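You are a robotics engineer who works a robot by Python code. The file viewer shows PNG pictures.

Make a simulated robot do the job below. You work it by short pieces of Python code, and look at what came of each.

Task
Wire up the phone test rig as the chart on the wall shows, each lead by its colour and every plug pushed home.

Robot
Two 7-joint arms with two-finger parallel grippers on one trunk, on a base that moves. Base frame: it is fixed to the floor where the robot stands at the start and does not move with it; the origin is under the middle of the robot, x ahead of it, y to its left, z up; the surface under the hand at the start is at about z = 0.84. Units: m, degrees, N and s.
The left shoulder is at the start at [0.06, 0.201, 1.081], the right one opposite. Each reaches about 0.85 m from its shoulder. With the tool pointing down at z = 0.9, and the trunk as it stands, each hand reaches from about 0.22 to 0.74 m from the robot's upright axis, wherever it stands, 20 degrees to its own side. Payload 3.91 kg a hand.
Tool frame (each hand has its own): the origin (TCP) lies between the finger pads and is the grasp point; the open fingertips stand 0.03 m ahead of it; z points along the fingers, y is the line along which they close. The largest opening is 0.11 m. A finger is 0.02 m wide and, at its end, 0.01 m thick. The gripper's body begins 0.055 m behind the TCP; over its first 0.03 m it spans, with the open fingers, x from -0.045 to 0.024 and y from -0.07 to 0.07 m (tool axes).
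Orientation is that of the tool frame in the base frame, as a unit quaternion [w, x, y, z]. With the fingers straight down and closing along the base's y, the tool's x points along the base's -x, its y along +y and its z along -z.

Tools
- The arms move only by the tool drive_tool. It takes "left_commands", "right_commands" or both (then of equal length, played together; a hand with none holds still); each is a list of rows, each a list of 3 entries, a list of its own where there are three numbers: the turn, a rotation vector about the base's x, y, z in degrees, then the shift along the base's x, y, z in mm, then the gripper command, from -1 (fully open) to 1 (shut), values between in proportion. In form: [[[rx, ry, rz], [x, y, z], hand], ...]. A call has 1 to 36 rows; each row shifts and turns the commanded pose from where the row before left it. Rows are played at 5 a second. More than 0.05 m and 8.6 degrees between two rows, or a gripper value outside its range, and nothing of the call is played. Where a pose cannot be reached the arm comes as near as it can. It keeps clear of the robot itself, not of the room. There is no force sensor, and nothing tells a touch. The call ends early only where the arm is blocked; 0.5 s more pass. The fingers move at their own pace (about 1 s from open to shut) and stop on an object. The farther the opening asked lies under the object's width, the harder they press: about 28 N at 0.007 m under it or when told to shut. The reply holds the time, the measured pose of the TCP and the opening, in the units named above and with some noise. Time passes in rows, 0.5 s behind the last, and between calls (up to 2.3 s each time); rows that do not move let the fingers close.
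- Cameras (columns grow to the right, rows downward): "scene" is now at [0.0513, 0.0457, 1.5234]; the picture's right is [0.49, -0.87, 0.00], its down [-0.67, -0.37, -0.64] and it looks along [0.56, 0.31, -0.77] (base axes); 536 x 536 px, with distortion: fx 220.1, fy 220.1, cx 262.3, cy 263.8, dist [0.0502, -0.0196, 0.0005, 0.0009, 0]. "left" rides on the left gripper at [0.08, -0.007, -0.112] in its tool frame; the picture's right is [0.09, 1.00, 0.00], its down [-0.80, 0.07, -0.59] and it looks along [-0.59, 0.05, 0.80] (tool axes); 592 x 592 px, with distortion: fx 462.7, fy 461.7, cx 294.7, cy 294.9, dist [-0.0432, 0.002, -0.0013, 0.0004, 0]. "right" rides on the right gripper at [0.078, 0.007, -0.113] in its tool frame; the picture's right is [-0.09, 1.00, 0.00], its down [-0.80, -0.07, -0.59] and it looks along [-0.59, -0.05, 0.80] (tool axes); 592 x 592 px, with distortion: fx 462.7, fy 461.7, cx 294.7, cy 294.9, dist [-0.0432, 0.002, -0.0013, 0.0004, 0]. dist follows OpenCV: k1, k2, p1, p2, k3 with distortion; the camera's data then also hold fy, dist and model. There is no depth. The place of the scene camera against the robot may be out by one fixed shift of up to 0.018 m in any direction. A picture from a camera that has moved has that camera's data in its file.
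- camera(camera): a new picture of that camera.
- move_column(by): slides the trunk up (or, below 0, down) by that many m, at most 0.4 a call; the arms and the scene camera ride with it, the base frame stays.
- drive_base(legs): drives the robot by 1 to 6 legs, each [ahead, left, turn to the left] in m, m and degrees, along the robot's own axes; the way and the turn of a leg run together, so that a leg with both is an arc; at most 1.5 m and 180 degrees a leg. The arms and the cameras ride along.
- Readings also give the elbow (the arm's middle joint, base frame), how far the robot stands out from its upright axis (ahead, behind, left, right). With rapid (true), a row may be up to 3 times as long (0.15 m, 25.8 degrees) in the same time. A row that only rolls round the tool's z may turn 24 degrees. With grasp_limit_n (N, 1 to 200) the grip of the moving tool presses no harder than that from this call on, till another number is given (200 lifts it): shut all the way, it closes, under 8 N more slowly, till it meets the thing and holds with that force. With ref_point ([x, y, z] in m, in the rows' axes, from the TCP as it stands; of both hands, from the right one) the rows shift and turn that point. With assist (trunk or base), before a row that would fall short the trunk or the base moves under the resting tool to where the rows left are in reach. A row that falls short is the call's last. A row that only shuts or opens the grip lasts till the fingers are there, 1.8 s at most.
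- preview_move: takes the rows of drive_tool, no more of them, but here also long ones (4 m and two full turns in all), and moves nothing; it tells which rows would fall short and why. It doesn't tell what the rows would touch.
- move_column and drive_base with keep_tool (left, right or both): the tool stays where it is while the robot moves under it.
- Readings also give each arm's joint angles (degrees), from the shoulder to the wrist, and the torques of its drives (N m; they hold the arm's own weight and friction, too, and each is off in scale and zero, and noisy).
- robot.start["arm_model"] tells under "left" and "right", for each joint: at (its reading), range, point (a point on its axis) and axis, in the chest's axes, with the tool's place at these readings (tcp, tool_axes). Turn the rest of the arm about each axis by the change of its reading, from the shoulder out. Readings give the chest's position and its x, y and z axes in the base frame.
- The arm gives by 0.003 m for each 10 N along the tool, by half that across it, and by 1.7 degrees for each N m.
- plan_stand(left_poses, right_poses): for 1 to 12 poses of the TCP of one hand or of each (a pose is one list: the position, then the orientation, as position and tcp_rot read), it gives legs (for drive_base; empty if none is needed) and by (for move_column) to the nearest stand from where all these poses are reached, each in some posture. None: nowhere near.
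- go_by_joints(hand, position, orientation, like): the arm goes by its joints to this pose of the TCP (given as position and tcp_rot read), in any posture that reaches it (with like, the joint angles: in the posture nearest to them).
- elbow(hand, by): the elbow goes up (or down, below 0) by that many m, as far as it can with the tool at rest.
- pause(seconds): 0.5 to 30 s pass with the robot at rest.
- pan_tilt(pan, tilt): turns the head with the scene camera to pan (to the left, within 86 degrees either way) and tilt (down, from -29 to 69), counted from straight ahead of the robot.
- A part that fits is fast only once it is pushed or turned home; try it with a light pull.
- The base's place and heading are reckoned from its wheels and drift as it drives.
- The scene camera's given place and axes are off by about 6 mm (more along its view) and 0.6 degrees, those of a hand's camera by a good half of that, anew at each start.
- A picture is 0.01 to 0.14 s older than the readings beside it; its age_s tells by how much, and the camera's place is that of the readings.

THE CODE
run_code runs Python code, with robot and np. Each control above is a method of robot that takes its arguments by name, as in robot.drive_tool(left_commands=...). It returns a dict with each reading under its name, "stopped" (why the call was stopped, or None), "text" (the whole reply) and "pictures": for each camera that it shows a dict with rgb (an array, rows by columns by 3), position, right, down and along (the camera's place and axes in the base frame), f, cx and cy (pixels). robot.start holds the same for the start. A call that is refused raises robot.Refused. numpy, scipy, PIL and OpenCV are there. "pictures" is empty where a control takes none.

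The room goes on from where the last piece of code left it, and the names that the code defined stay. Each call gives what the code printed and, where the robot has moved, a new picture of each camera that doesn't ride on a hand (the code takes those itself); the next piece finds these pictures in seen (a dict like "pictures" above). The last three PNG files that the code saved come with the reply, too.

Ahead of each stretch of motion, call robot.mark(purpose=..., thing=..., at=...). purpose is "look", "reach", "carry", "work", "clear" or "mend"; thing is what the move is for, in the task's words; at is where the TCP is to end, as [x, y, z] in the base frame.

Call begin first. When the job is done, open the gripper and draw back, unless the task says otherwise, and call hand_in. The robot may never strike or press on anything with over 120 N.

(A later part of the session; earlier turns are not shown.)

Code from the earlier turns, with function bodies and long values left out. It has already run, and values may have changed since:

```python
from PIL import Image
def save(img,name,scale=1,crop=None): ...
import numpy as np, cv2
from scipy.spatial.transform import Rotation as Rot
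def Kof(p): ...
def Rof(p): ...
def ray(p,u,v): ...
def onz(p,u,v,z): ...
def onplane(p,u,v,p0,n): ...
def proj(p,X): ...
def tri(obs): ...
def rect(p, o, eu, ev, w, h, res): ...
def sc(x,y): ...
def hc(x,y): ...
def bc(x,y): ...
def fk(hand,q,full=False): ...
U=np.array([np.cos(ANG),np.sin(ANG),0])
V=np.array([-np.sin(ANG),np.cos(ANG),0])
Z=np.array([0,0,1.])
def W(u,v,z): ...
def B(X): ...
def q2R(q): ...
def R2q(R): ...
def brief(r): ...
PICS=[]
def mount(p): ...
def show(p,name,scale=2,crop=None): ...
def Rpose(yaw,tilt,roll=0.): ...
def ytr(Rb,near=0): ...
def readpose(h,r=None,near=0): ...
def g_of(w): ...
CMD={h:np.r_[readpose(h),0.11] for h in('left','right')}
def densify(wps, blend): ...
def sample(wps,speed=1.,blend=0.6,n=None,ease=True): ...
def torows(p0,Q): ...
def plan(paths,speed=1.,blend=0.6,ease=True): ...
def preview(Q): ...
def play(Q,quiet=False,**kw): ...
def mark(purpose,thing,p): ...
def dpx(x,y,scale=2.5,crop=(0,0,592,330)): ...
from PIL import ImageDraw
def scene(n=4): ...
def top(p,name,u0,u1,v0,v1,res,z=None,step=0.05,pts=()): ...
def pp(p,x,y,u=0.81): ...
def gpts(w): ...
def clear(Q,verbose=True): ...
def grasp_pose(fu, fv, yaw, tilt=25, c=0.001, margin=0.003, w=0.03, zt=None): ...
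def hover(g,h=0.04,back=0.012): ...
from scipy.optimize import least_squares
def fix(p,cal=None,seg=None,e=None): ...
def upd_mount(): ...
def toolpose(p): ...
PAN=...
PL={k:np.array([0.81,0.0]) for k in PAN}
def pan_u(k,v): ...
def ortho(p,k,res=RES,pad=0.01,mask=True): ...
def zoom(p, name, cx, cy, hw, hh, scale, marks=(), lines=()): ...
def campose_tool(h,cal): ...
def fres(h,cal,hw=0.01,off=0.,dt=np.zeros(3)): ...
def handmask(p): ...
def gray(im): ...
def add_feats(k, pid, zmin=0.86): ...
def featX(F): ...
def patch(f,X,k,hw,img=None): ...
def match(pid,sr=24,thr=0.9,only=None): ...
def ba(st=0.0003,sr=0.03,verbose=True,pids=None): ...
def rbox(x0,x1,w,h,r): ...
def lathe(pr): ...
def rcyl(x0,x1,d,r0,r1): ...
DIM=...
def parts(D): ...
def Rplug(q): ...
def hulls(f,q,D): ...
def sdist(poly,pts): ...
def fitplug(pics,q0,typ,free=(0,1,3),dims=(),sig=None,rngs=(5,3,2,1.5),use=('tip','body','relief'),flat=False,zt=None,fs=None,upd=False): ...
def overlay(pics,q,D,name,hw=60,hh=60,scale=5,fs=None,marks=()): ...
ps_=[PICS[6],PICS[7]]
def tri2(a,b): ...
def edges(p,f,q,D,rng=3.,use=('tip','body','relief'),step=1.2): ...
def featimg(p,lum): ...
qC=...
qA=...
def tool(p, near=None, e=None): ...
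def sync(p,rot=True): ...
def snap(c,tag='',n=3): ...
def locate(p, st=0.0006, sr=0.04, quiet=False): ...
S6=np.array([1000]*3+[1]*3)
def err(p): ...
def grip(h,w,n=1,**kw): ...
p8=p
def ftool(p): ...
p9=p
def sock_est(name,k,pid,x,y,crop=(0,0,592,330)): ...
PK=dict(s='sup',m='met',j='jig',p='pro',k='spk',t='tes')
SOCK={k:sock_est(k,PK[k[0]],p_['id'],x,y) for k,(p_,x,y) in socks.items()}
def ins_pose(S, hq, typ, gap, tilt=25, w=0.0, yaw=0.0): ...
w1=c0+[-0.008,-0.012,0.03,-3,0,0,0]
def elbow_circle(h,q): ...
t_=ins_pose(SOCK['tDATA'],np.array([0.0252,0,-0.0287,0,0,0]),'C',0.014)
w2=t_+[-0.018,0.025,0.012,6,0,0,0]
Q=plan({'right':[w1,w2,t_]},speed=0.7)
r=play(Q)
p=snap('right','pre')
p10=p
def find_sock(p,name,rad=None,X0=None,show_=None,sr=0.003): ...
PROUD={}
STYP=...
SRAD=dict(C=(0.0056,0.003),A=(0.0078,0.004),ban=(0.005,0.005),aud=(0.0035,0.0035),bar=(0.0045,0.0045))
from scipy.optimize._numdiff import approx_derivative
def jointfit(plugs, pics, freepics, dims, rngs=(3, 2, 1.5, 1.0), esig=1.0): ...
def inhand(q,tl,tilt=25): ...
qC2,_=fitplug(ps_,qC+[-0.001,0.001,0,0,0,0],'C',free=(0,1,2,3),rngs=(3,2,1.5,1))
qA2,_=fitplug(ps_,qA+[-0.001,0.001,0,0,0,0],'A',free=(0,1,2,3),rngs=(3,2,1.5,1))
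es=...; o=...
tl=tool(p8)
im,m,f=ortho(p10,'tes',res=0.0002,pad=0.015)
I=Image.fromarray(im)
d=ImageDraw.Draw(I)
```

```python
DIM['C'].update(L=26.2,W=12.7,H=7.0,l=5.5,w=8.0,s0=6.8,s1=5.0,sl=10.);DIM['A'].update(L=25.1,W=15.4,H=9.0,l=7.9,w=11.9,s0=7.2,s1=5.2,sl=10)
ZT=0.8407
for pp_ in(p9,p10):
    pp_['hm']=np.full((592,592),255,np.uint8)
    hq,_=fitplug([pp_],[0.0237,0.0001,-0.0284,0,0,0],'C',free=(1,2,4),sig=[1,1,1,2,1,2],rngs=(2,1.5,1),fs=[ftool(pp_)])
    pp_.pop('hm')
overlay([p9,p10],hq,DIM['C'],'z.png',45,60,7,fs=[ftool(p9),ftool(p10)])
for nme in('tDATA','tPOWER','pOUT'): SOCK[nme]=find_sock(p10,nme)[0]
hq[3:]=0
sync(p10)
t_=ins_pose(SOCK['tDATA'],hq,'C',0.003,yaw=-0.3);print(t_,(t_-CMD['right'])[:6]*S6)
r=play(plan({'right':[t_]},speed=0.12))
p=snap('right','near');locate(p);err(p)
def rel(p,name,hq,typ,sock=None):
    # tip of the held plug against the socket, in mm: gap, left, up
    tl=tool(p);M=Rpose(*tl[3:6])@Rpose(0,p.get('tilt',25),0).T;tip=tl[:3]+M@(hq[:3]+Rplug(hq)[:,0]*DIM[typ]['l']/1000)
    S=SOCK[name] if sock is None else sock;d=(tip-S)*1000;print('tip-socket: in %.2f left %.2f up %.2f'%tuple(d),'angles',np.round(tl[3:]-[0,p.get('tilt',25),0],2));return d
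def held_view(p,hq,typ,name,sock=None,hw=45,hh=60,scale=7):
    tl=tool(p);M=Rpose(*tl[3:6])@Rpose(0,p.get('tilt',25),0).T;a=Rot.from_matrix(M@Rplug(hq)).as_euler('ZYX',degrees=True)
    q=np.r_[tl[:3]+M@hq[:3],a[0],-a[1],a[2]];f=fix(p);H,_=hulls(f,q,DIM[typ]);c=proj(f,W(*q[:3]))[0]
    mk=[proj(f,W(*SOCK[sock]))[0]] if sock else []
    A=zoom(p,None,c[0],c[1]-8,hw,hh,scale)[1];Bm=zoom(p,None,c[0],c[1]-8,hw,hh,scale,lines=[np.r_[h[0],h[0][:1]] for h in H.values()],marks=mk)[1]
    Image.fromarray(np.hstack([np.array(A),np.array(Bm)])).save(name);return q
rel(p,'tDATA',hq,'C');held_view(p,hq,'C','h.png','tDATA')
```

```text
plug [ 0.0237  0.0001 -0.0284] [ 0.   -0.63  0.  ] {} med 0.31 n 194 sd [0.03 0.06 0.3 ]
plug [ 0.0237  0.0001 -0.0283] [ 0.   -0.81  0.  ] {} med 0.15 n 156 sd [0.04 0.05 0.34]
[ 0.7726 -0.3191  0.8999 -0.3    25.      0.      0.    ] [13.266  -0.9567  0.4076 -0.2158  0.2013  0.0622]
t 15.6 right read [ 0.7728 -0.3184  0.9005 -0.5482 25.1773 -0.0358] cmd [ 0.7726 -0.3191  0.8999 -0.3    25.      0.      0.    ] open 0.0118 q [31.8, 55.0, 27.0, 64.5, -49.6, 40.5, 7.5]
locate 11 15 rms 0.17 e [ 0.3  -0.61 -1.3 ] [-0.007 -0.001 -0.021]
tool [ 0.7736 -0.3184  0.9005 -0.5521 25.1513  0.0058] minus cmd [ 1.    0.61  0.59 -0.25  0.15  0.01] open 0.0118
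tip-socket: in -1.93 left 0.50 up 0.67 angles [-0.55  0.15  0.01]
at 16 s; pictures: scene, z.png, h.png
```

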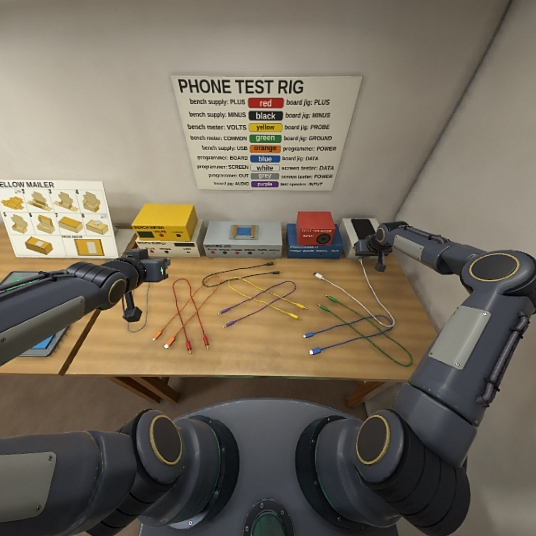

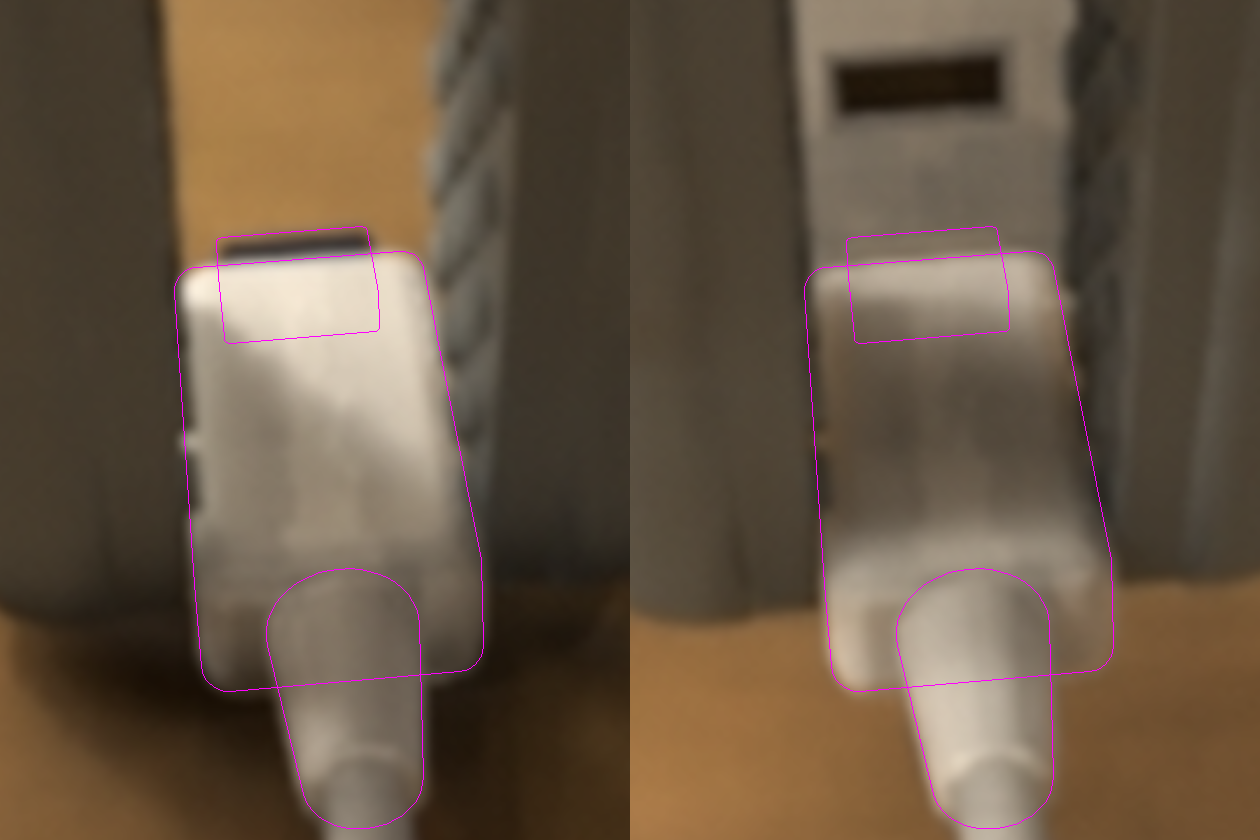

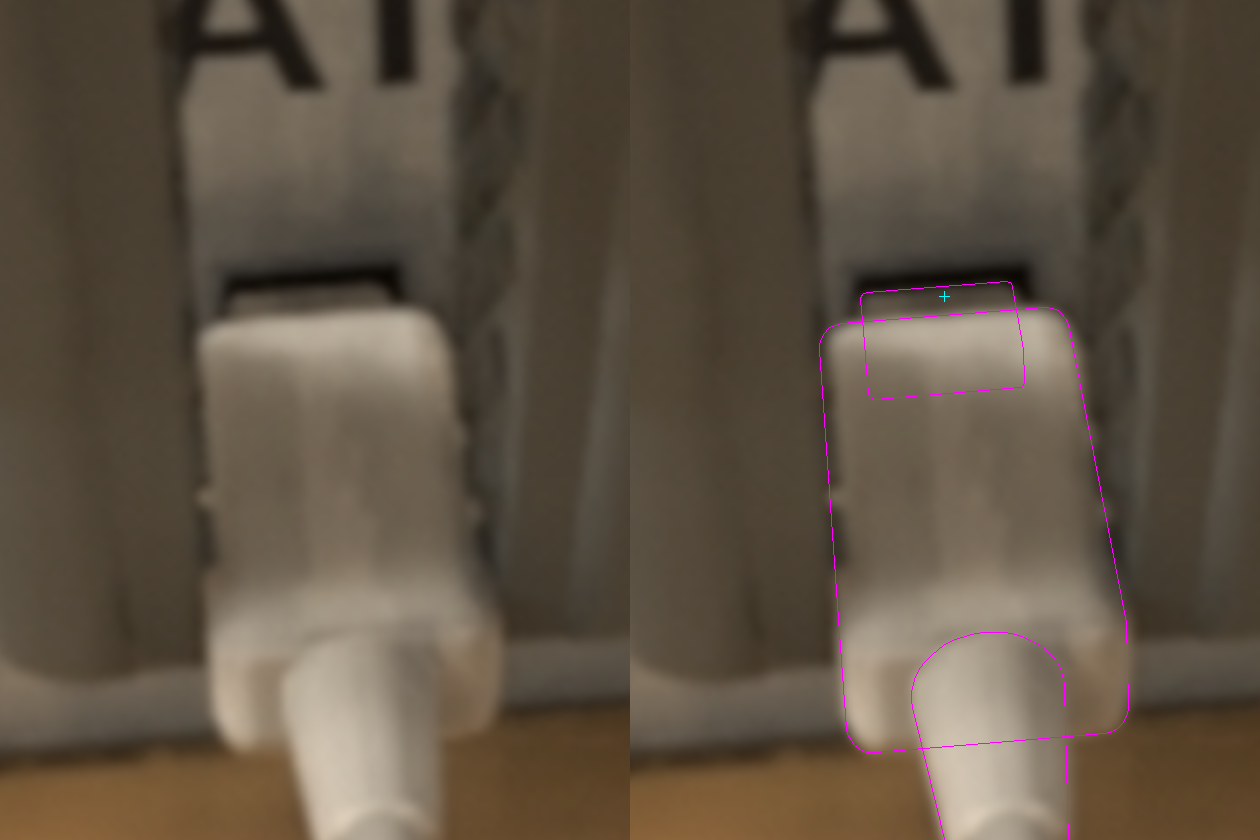

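```python
p=snap('right','near2');p['dup']=True;locate(p);err(p);rel(p,'tDATA',hq,'C');print(p['position'],PICS[-2]['position'])
```

```text
locate 12 15 rms 0.17 e [ 0.3  -0.61 -1.3 ] [-0.007 -0.    -0.021]
tool [ 0.7736 -0.3184  0.9005 -0.5519 25.1512  0.0058] minus cmd [ 1.    0.61  0.6  -0.25  0.15  0.01] open 0.0118
tip-socket: in -1.93 left 0.50 up 0.67 angles [-0.55  0.15  0.01]
[ 0.7243 -0.0368  0.9705] [ 0.7243 -0.0368  0.9705]
at 16 s; pictures: none, as the robot has not moved
```

```python
def nudge(h,d,n=1,drot=(0,0,0),**kw):
    q0=CMD[h].copy();dq=np.r_[np.array(d)/1000,drot,0];return play({h:np.array([q0+dq*(i+1)/n for i in range(n)])},quiet=True,**kw)
r=nudge('right',[1.2,-0.5,-0.67]);p=snap('right','near3');locate(p);err(p);rel(p,'tDATA',hq,'C');held_view(p,hq,'C','h.png','tDATA');print(r['t'],r['right_joint torques'])
```

```text
locate 13 15 rms 0.17 e [ 0.49 -2.1  -0.04] [ 0.038 -0.003 -0.065]
tool [ 0.7746 -0.3193  0.9004 -0.4389 25.2766  0.065 ] minus cmd [ 0.85  0.29  1.17 -0.14  0.28  0.06] open 0.0118
tip-socket: in -0.82 left -0.24 up 0.64 angles [-0.44  0.28  0.06]
16.1 [-6.94, -17.88, 4.17, -5.83, -0.25, -0.5, 0.16]
at 16 s; pictures: scene, h.png
```

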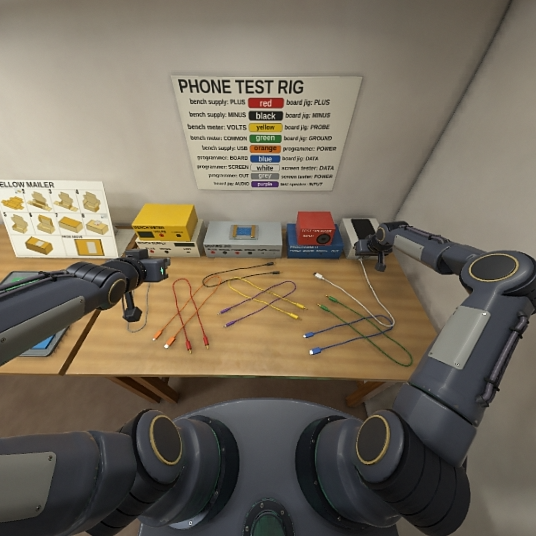

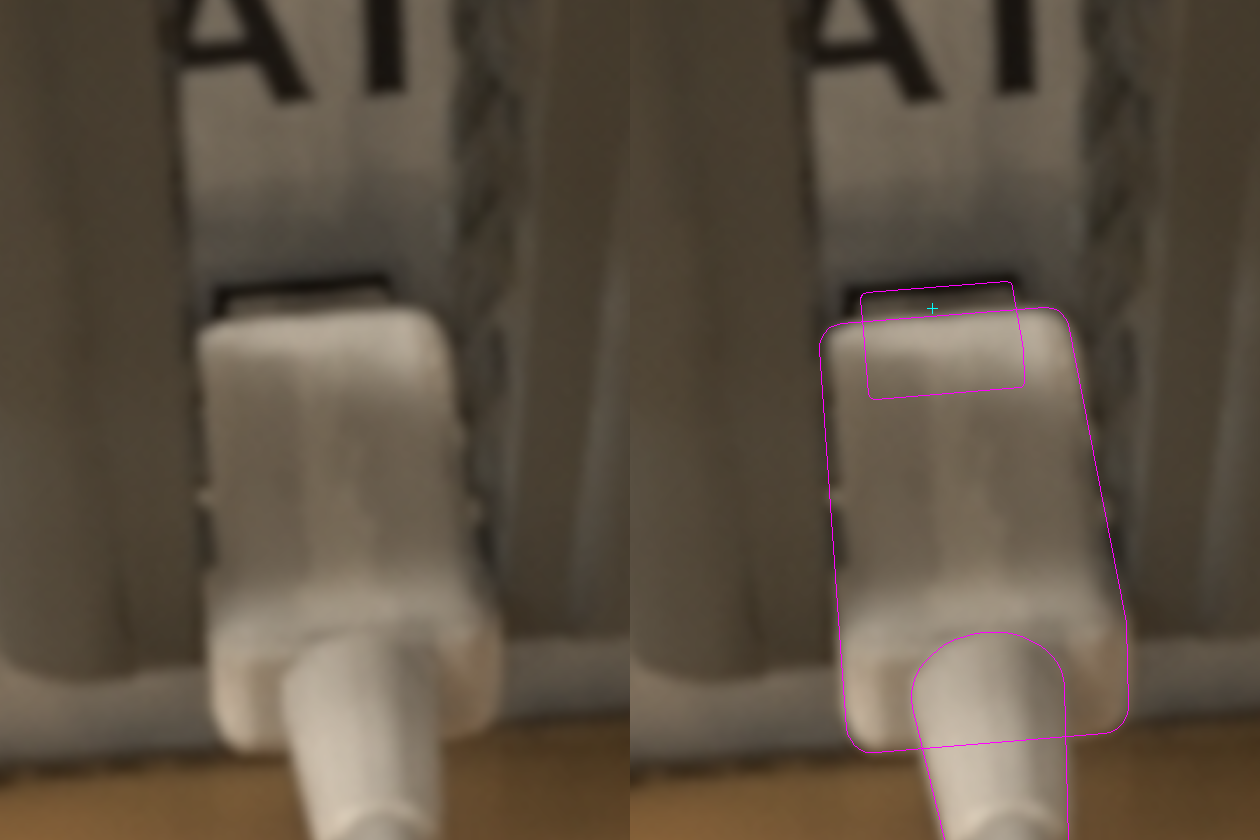

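```python
def steps(h,ds,**kw):
    q=CMD[h].copy();Q=[]
    for d in ds:
        d=np.array(d,float);q=q+np.r_[d[:3]/1000,d[3:6] if len(d)>3 else [0,0,0],0];Q.append(q)
    return play({h:np.array(Q)},quiet=True,**kw)
mark('work','push the white lead into screen tester DATA',CMD['right']+[0.008,0,0,0,0,0,0])
r=steps('right',[[0.3,0.15,-0.6],[1.2,0,0],[1.2,0,0],[1.2,0,0]]);p=snap('right','in1');locate(p);err(p);rel(p,'tDATA',hq,'C');held_view(p,hq,'C','h.png','tDATA');print(r['t'],r['right_joint torques'])
```

```text
locate 14 14 rms 0.15 e [-0.17  0.03 -0.09] [ 0.082 -0.004 -0.032]
tool [ 0.7765 -0.3195  0.9006 -0.5176 24.979  -0.001 ] minus cmd [-1.16 -0.05  1.92 -0.22 -0.02 -0.  ] open 0.0118
tip-socket: in 0.93 left -0.50 up 0.64 angles [-0.52 -0.02 -0.  ]
17.2 [-7.73, -16.78, 4.5, -6.76, -0.33, -1.33, 0.09]
at 17 s; pictures: scene, h.png
```

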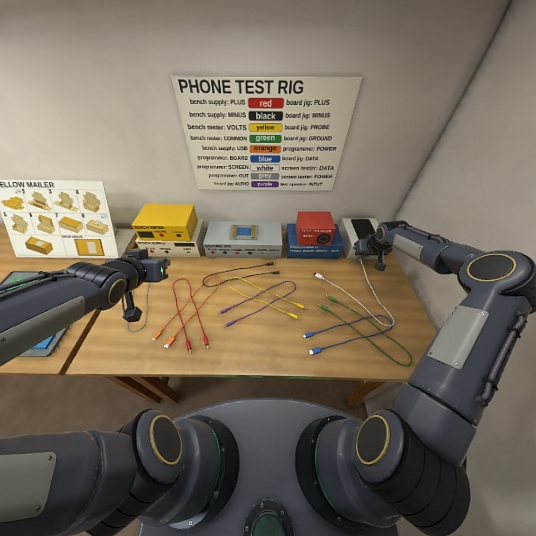

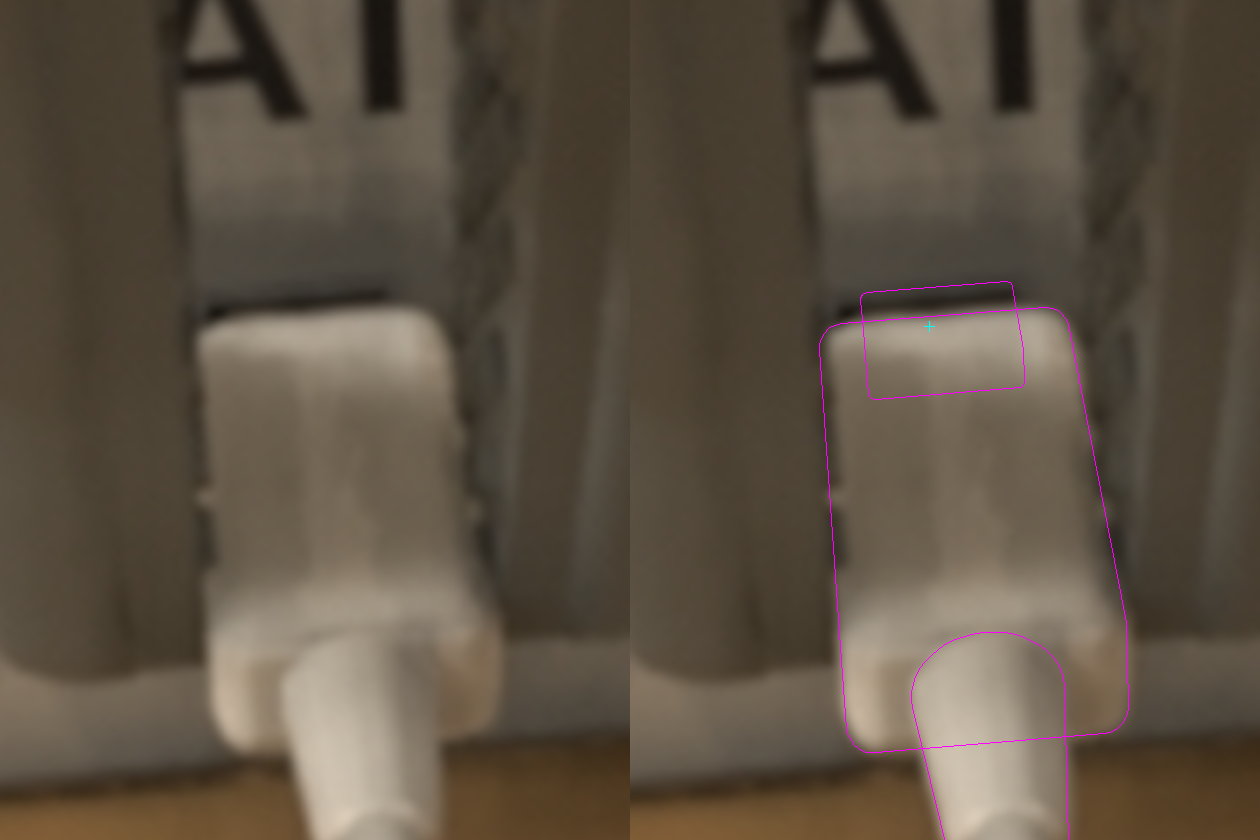

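```python
def look_in(h,name,hq,typ,tag='in',img='h.png'):
    p=snap(h,tag);locate(p,st=0.001);d=rel(p,name,hq,typ);print('  minus cmd',np.round((tool(p)-p['cmd'])*S6,2),'torq',p['rd'][h+'_joint torques'],'open',p['rd'][h+'_opening'],'t',p['rd']['t'])
    if img: held_view(p,hq,typ,img,name)
    return p,d
r=steps('right',[[0,0.4,-0.3],[0.5,0.3,-0.3]]);p,d=look_in('right','tDATA',hq,'C')
```

```text
locate 15 14 rms 0.15 e [ 0.78 -1.12  0.41] [ 0.022 -0.006 -0.017]
tip-socket: in 1.10 left -0.48 up 0.62 angles [-0.54  0.05 -0.  ]
  minus cmd [-1.52 -0.72  2.46 -0.24  0.05 -0.  ] torq [-8.3, -16.16, 4.39, -5.64, -0.25, -1.41, 0.16] open 0.0118 t 17.8
at 18 s; pictures: scene, h.png
```

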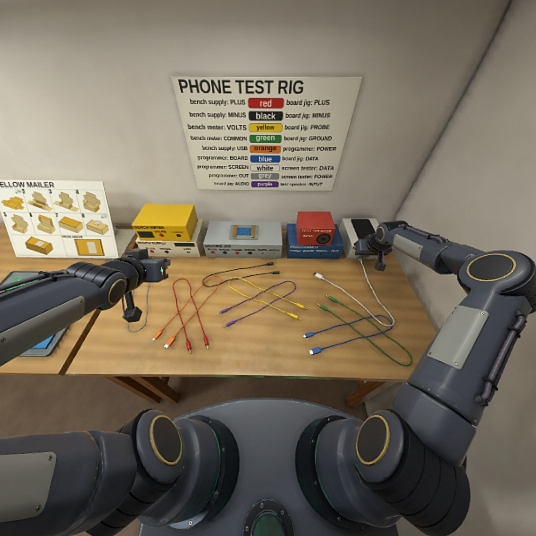

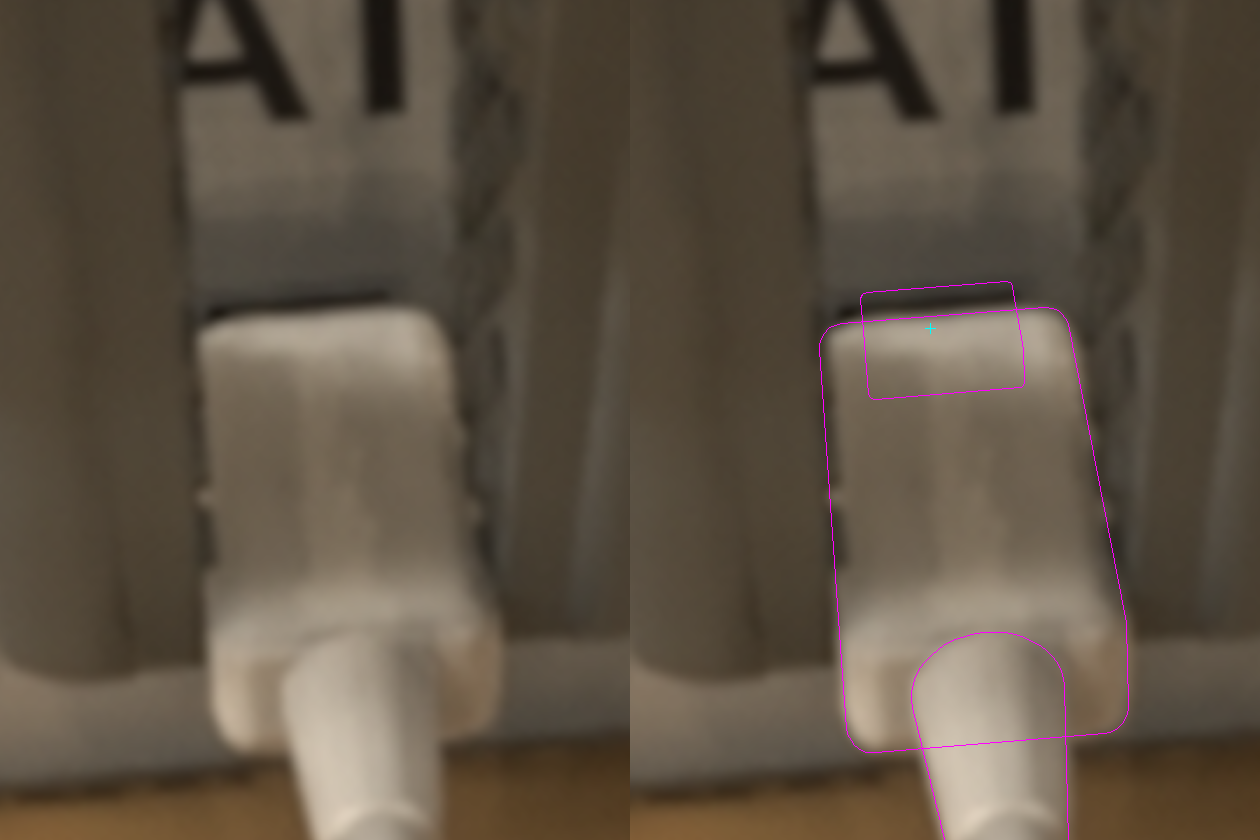

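```python
r=steps('right',[[1.2,-0.2,0.2],[1.3,-0.1,0.2]]);p,d=look_in('right','tDATA',hq,'C')
```

```text
locate 16 15 rms 0.15 e [-0.95 -0.18 -0.24] [ 0.052  0.001 -0.039]
tip-socket: in 1.99 left -0.21 up 0.60 angles [-0.45 -0.09  0.03]
  minus cmd [-3.06 -0.22  2.12 -0.15 -0.09  0.03] torq [-7.55, -15.79, 4.37, -7.01, -0.38, -1.69, 0.12] open 0.0118 t 18.4
at 18 s; pictures: scene, h.png
```

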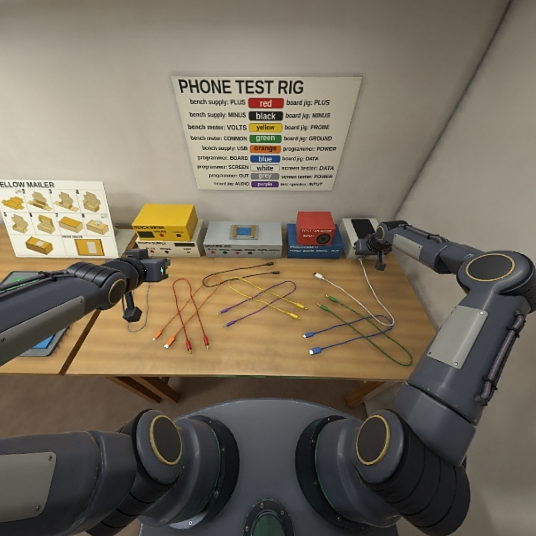

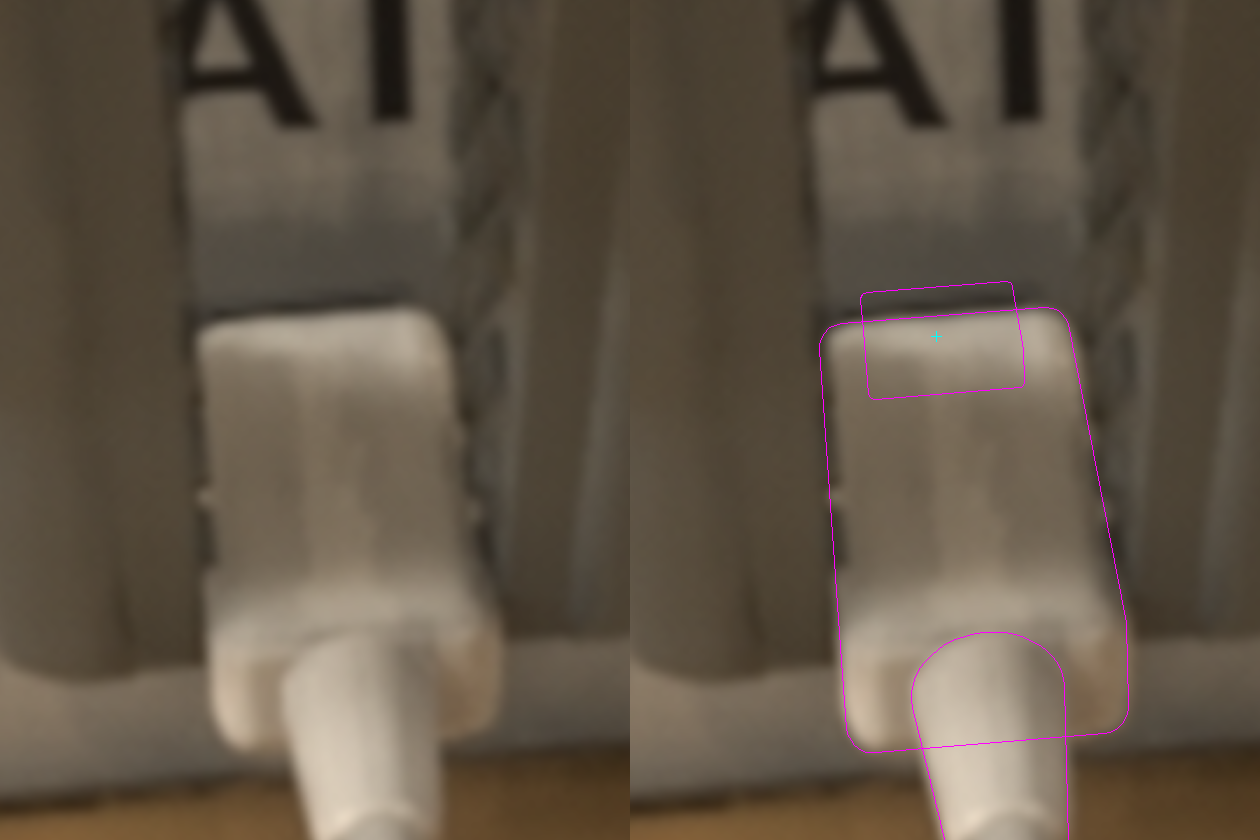

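```python
r=steps('right',[[1.3,0,0.2],[1.4,0,0.2],[1.3,0,0]]);p,d=look_in('right','tDATA',hq,'C')
```

```text
locate 17 15 rms 0.13 e [ 0.62 -0.43  0.13] [ 0.025 -0.01  -0.003]
tip-socket: in 5.22 left -0.21 up 0.61 angles [-0.46 -0.19  0.05]
  minus cmd [-3.79 -0.22  1.78 -0.16 -0.19  0.05] torq [-7.53, -16.27, 4.29, -7.48, -0.52, -1.94, 0.09] open 0.0118 t 19.0
at 19 s; pictures: scene, h.png
```

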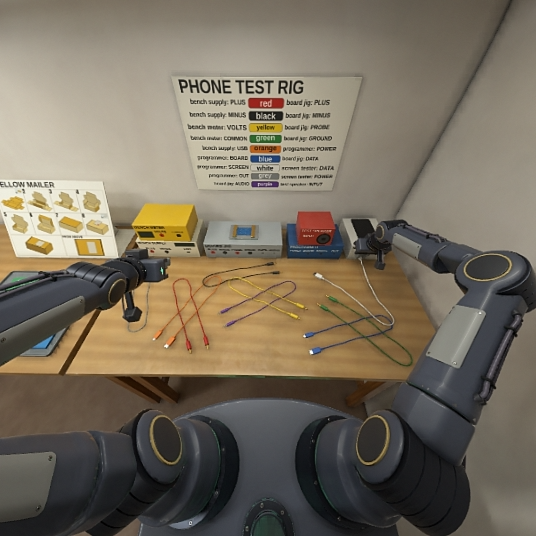

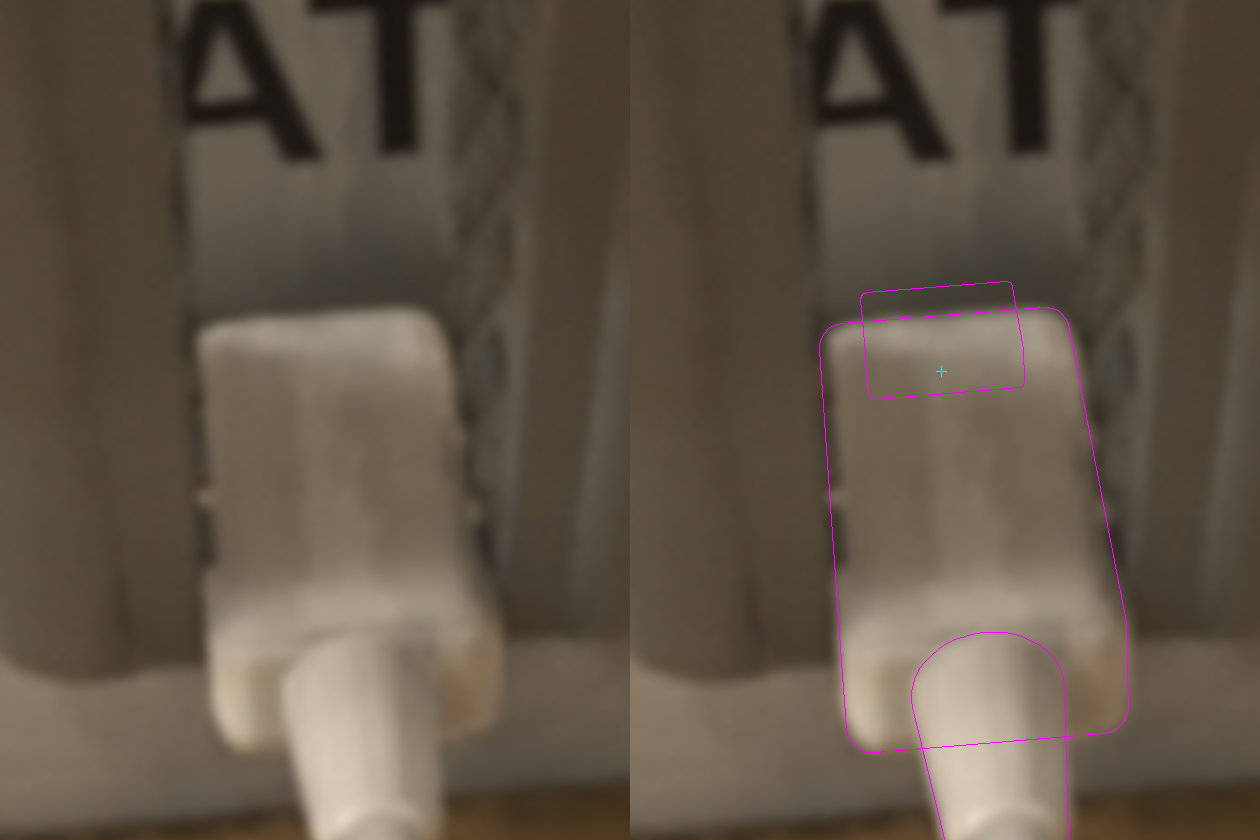

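```python
r=steps('right',[[1.5,0,0.1],[1.5,0,0.1]]);p,d=look_in('right','tDATA',hq,'C');show(p,'r.png',2,(0,0,592,380))
```

```text
locate 18 15 rms 0.15 e [ 0.37 -0.08  0.13] [-0.048 -0.014  0.083]
tip-socket: in 5.26 left -0.16 up 0.60 angles [-0.59 -0.82  0.08]
  minus cmd [-6.43 -0.13  1.88 -0.29 -0.82  0.08] torq [-8.78, -17.75, 5.39, -9.66, -0.72, -3.39, 0.1] open 0.0118 t 19.6
at 20 s; pictures: scene, h.png, r.png
```

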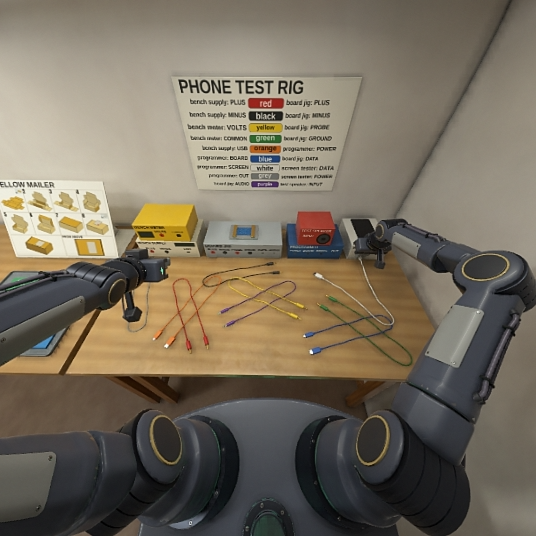

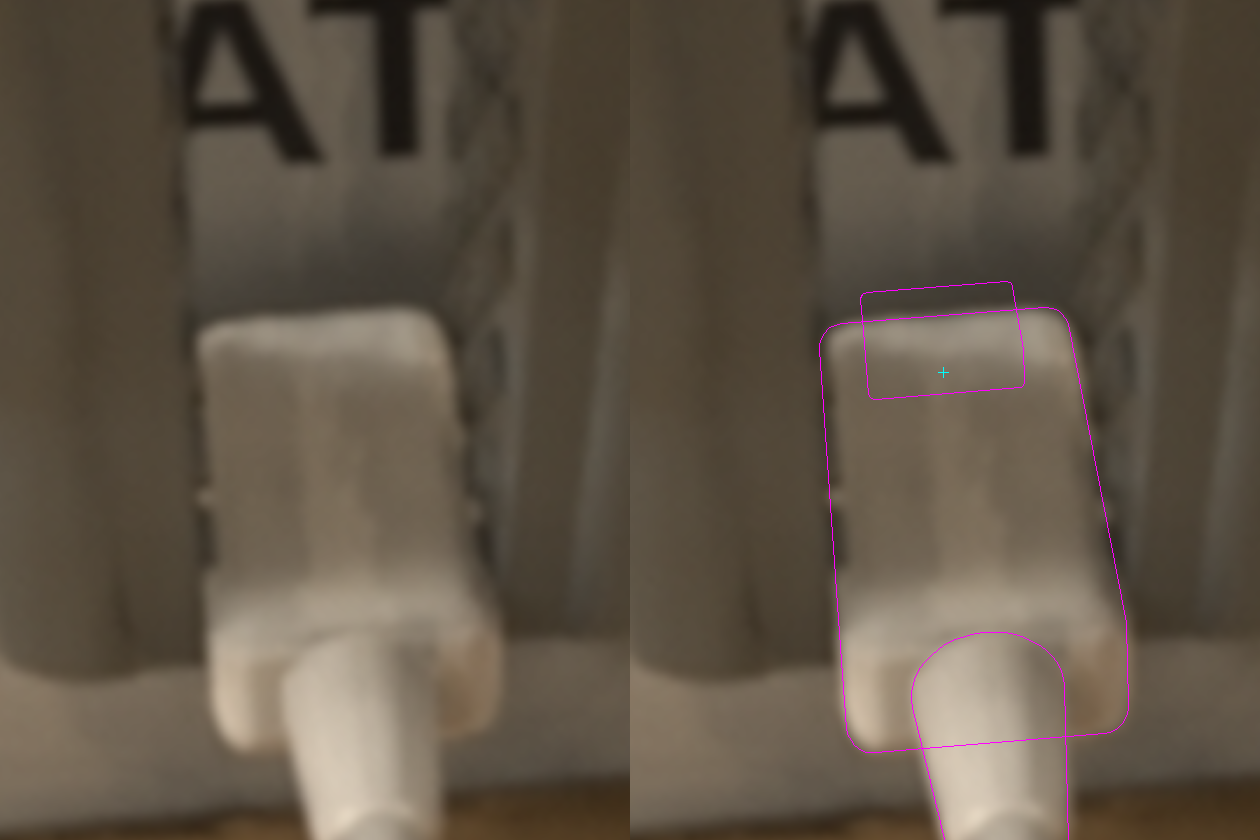

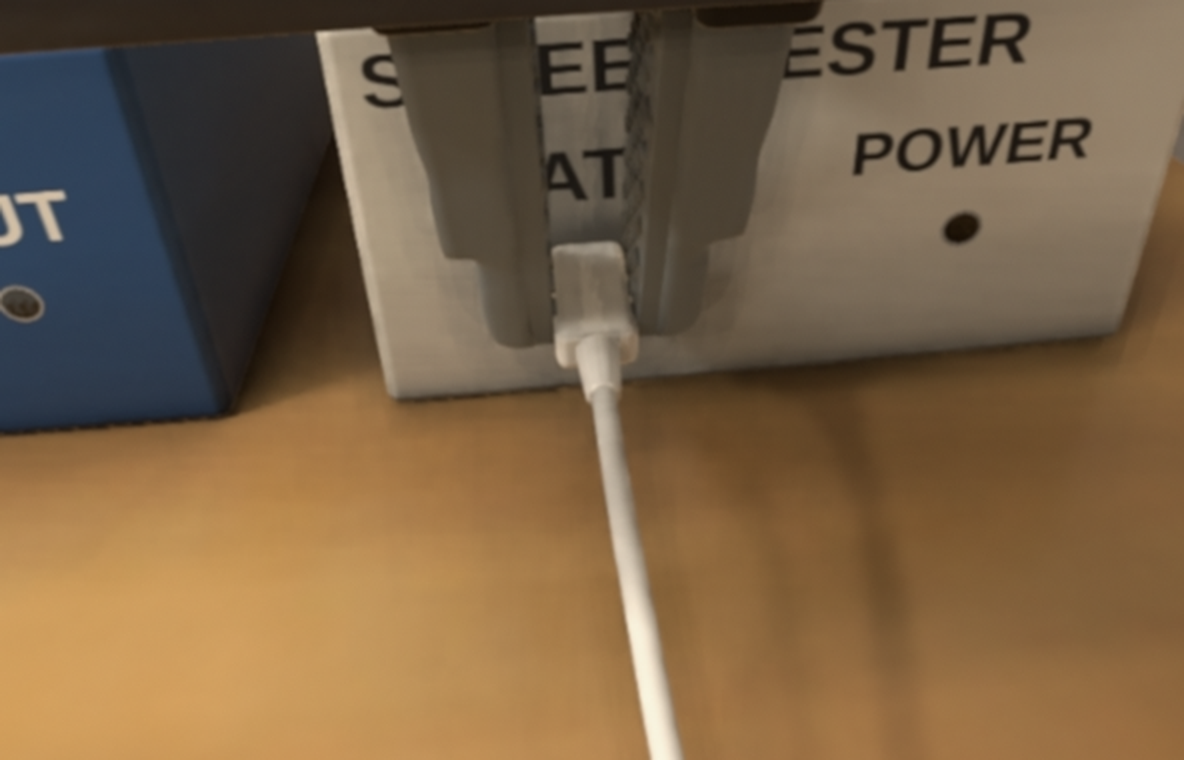

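```python
def release(h,p,thing,wopen=0.026,keep=0.0008):
    # take the spring out of the arm, open, and leave the first rows of the way back to the caller
    a=tool(p);q=CMD[h].copy();q[:3]=a[:3]+[keep,0,0];q2=q.copy();q2[6]=wopen
    mark('clear',thing,q+[-0.02,0,0.04,0,0,0,0])
    return play({h:np.array([q,q2])},quiet=True)
r=release('right',p,'white lead, small USB plug');pa=snap('right','released');locate(pa,st=0.001);err(pa)
qq,_=fitplug([pa],np.r_[SOCK['tDATA']+[0,-0.0002,0.0006],-0.3,0,0],'C',free=(1,2,3),rngs=(2,1.5,1),use=('body','relief'));print((qq[:3]-SOCK['tDATA'])*1000)
overlay([pa],qq,DIM['C'],'z.png',55,55,7)
g=grasp_pose(0.7219,-0.1327,46.5)
c0=CMD['right'];w1=c0+[-0.016,0,0.03,0,0,0,0];w2=c0+[-0.04,0.03,0.05,8,0,0,0.004];hv=hover(g);hv[6]=0.034
Q=plan({'right':[w1,w2,hv]},speed=0.9);clear(Q['right']);preview(Q)
```

```text
locate 19 17 rms 0.18 e [ 0.51 -0.84  0.76] [ 0.106 -0.009 -0.055]
tool [ 0.783  -0.3202  0.9008 -0.5515 25.047   0.0844] minus cmd [ 1.01 -1.06 -0.19 -0.25  0.05  0.08] open 0.0257
plug [ 0.8048 -0.3192  0.8722] [-0.68  0.    0.  ] {} med 0.24 n 177 sd [0.08 0.04 0.19]
[ 0.     -0.1449  0.5309]
clearance [(('finger', 'tes'), np.float64(11.5)), (('finger', 'pro'), np.float64(36.5)), (('finger', 'table'), np.float64(40.7)), (('body', 'spk'), np.float64(50.4))]
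9 rows: every row is in reach
at 20 s; pictures: scene, z.png
```

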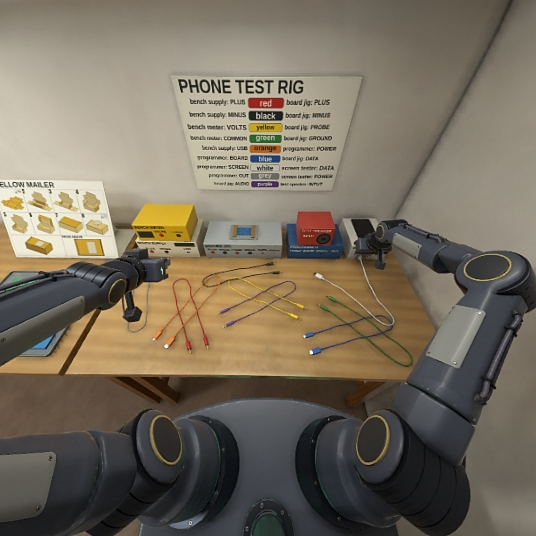

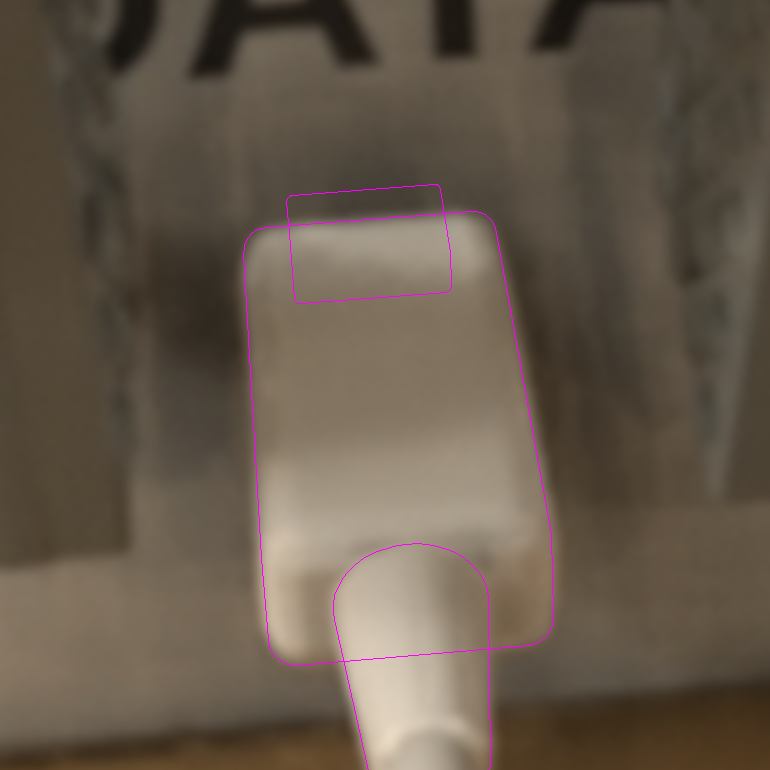

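```python
mark('reach','white lead, large USB plug',g)
r=play(Q);print('elbow',B(r['right_elbow']),r['stands out'])
p=snap('right','hover');locate(p,st=0.001);err(p);show(p,'r.png',2,(0,0,592,380))
qA3,_=fitplug([p],[0.7219,-0.1327,0.8446,46.5,0,0],'A',free=(0,1,3),rngs=(4,3,2,1.5,1));overlay([p],qA3,DIM['A'],'z.png',55,55,7)
```

```text
t 23.2 right read [ 0.6962 -0.1593  0.9141 46.3073 25.0193 -0.034 ] cmd [ 0.6966 -0.1594  0.9131 46.5    25.      0.      0.034 ] open 0.0335 q [35.3, 51.8, 42.5, 85.2, -48.1, 42.6, -25.7]
elbow [ 0.3845 -0.3519  1.2228] [0.631, 0.287, 0.358, 0.498]
locate 20 6 rms 0.08 e [-0.08  0.94  0.25] [-0.003 -0.     0.011]
tool [ 0.6972 -0.1585  0.9138 46.3415 25.0149 -0.0745] minus cmd [ 0.58  0.83  0.69 -0.16  0.01 -0.07] open 0.0335
plug [ 0.7206 -0.1323  0.8446] [52.24  0.    0.  ] {} med 0.20 n 151 sd [0.07 0.08 0.27]
at 23 s; pictures: scene, r.png, z.png
```

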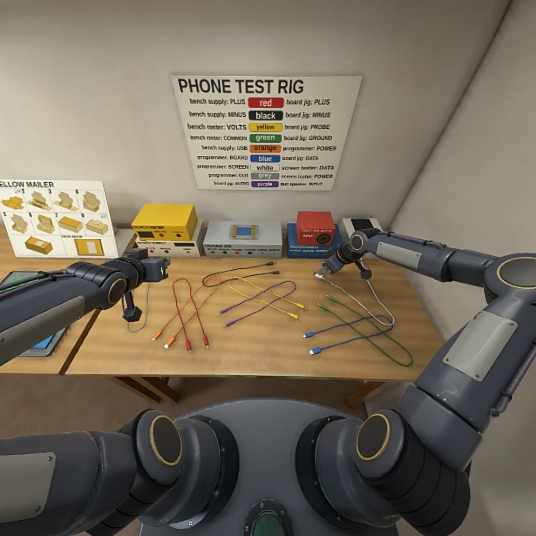

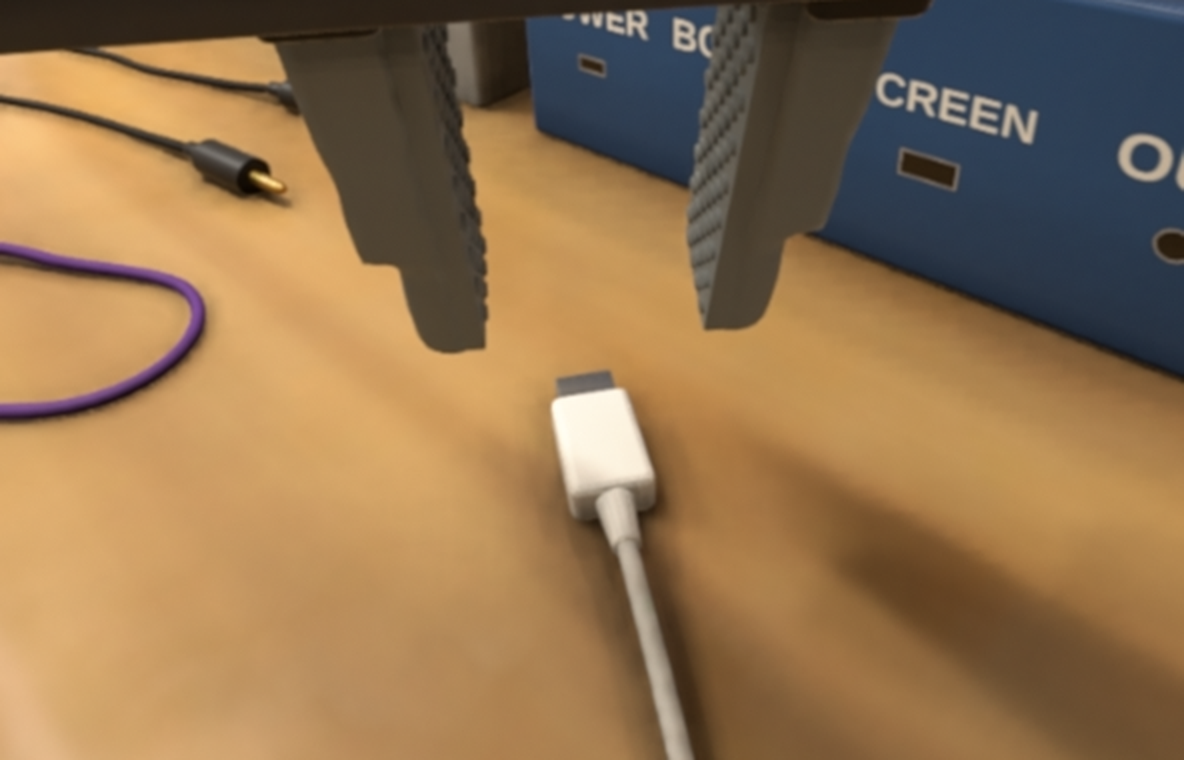

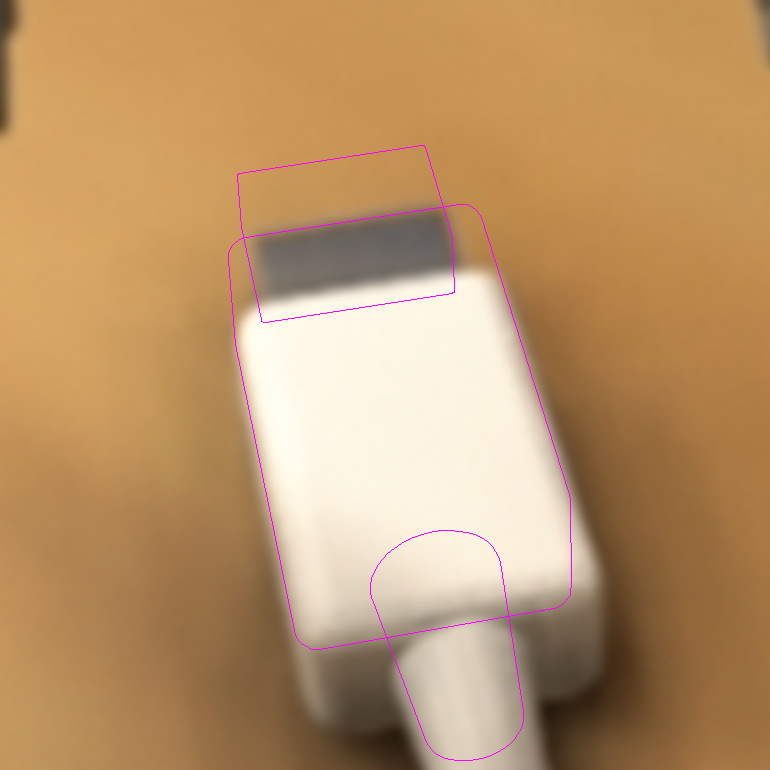

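```python
def outline(p,f,q,D,step=1.5):
    H,order=hulls(f,q,D);PP=[];NN=[]
    for k in H:
        poly=H[k][0];c=np.r_[poly,poly[:1]];S=np.r_[0,np.cumsum(np.linalg.norm(np.diff(c,axis=0),axis=1))];ss=np.arange(0,S[-1],step)
        at=lambda s_:np.c_[np.interp(s_%S[-1],S,c[:,0]),np.interp(s_%S[-1],S,c[:,1])]
        P_=at(ss);T=at(ss+0.7)-at(ss-0.7);N=np.c_[T[:,1],-T[:,0]];N/=np.linalg.norm(N,axis=1,keepdims=True);ok=np.ones(len(P_),bool)
        for k2 in H:
            if k2!=k and (order.index(k2)<order.index(k) or k!='body'): ok&=sdist(H[k2][0],P_)>1.0
        PP.append(P_[ok]);NN.append(N[ok])
    return np.vstack(PP),np.vstack(NN)
def coarse(p,q0,typ,px=25,dyaw=15,f=None):
    f=f or fix(p);I=p['rgb'].astype(np.float32);I=np.concatenate([(I+6)/(I+6).sum(2,keepdims=True)*600*0.8,I.mean(2,keepdims=True)*0.6],2);I=cv2.GaussianBlur(I,(0,0),0.8)
    gx=np.pad(cv2.Sobel(I,cv2.CV_32F,1,0)/8,((100,100),(100,100),(0,0)));gy=np.pad(cv2.Sobel(I,cv2.CV_32F,0,1)/8,((100,100),(100,100),(0,0)));best=(-1,)
    q=np.array(q0,float)
    for it,(rp,ry,sy) in enumerate(((px,dyaw,3),(4,4,1))):
        best=(-1,)
        for dy in np.arange(-ry,ry+0.1,sy):
            qq=q.copy();qq[3]+=dy;P_,N=outline(p,f,qq,DIM[typ]);Pi=np.clip(np.round(P_).astype(int)+100,rp,791-rp);Sc=np.zeros((2*rp+1,2*rp+1))
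            for (x,y),n in zip(Pi,N):
                sl=np.s_[y-rp:y+rp+1,x-rp:x+rp+1];Sc+=np.sqrt(np.minimum(np.linalg.norm(gx[sl]*n[0]+gy[sl]*n[1],axis=2),25))
            Sc/=len(Pi);y,x=np.unravel_index(Sc.argmax(),Sc.shape)
            if Sc[y,x]>best[0]:
                c=proj(f,W(*qq[:3]))[0]+[x-rp,y-rp];qq[:3]=B(onz(f,*c,qq[2]));best=(Sc[y,x],qq)
        q=best[1]
    return q,round(best[0],2)
def findplug(p,q0,typ,px=25,dyaw=15,img='z.png',free=(0,1,3),dims=()):
    q,sc_=coarse(p,q0,typ,px,dyaw);print('coarse',np.round(q,4),sc_)
    q,D=fitplug([p],q,typ,free=free,dims=dims,rngs=(2,1.5,1.2))
    if img: overlay([p],q,D,img,55,55,6)
    return q
qA3=findplug(p,[0.7219,-0.1327,0.8446,46.5,0,0],'A')
```

```text
coarse [ 0.7169 -0.1372  0.8446 52.5     0.      0.    ] 4.28
plug [ 0.717  -0.1368  0.8446] [52.57  0.    0.  ] {} med 0.15 n 215 sd [0.05 0.05 0.15]
at 23 s; pictures: z.png
```

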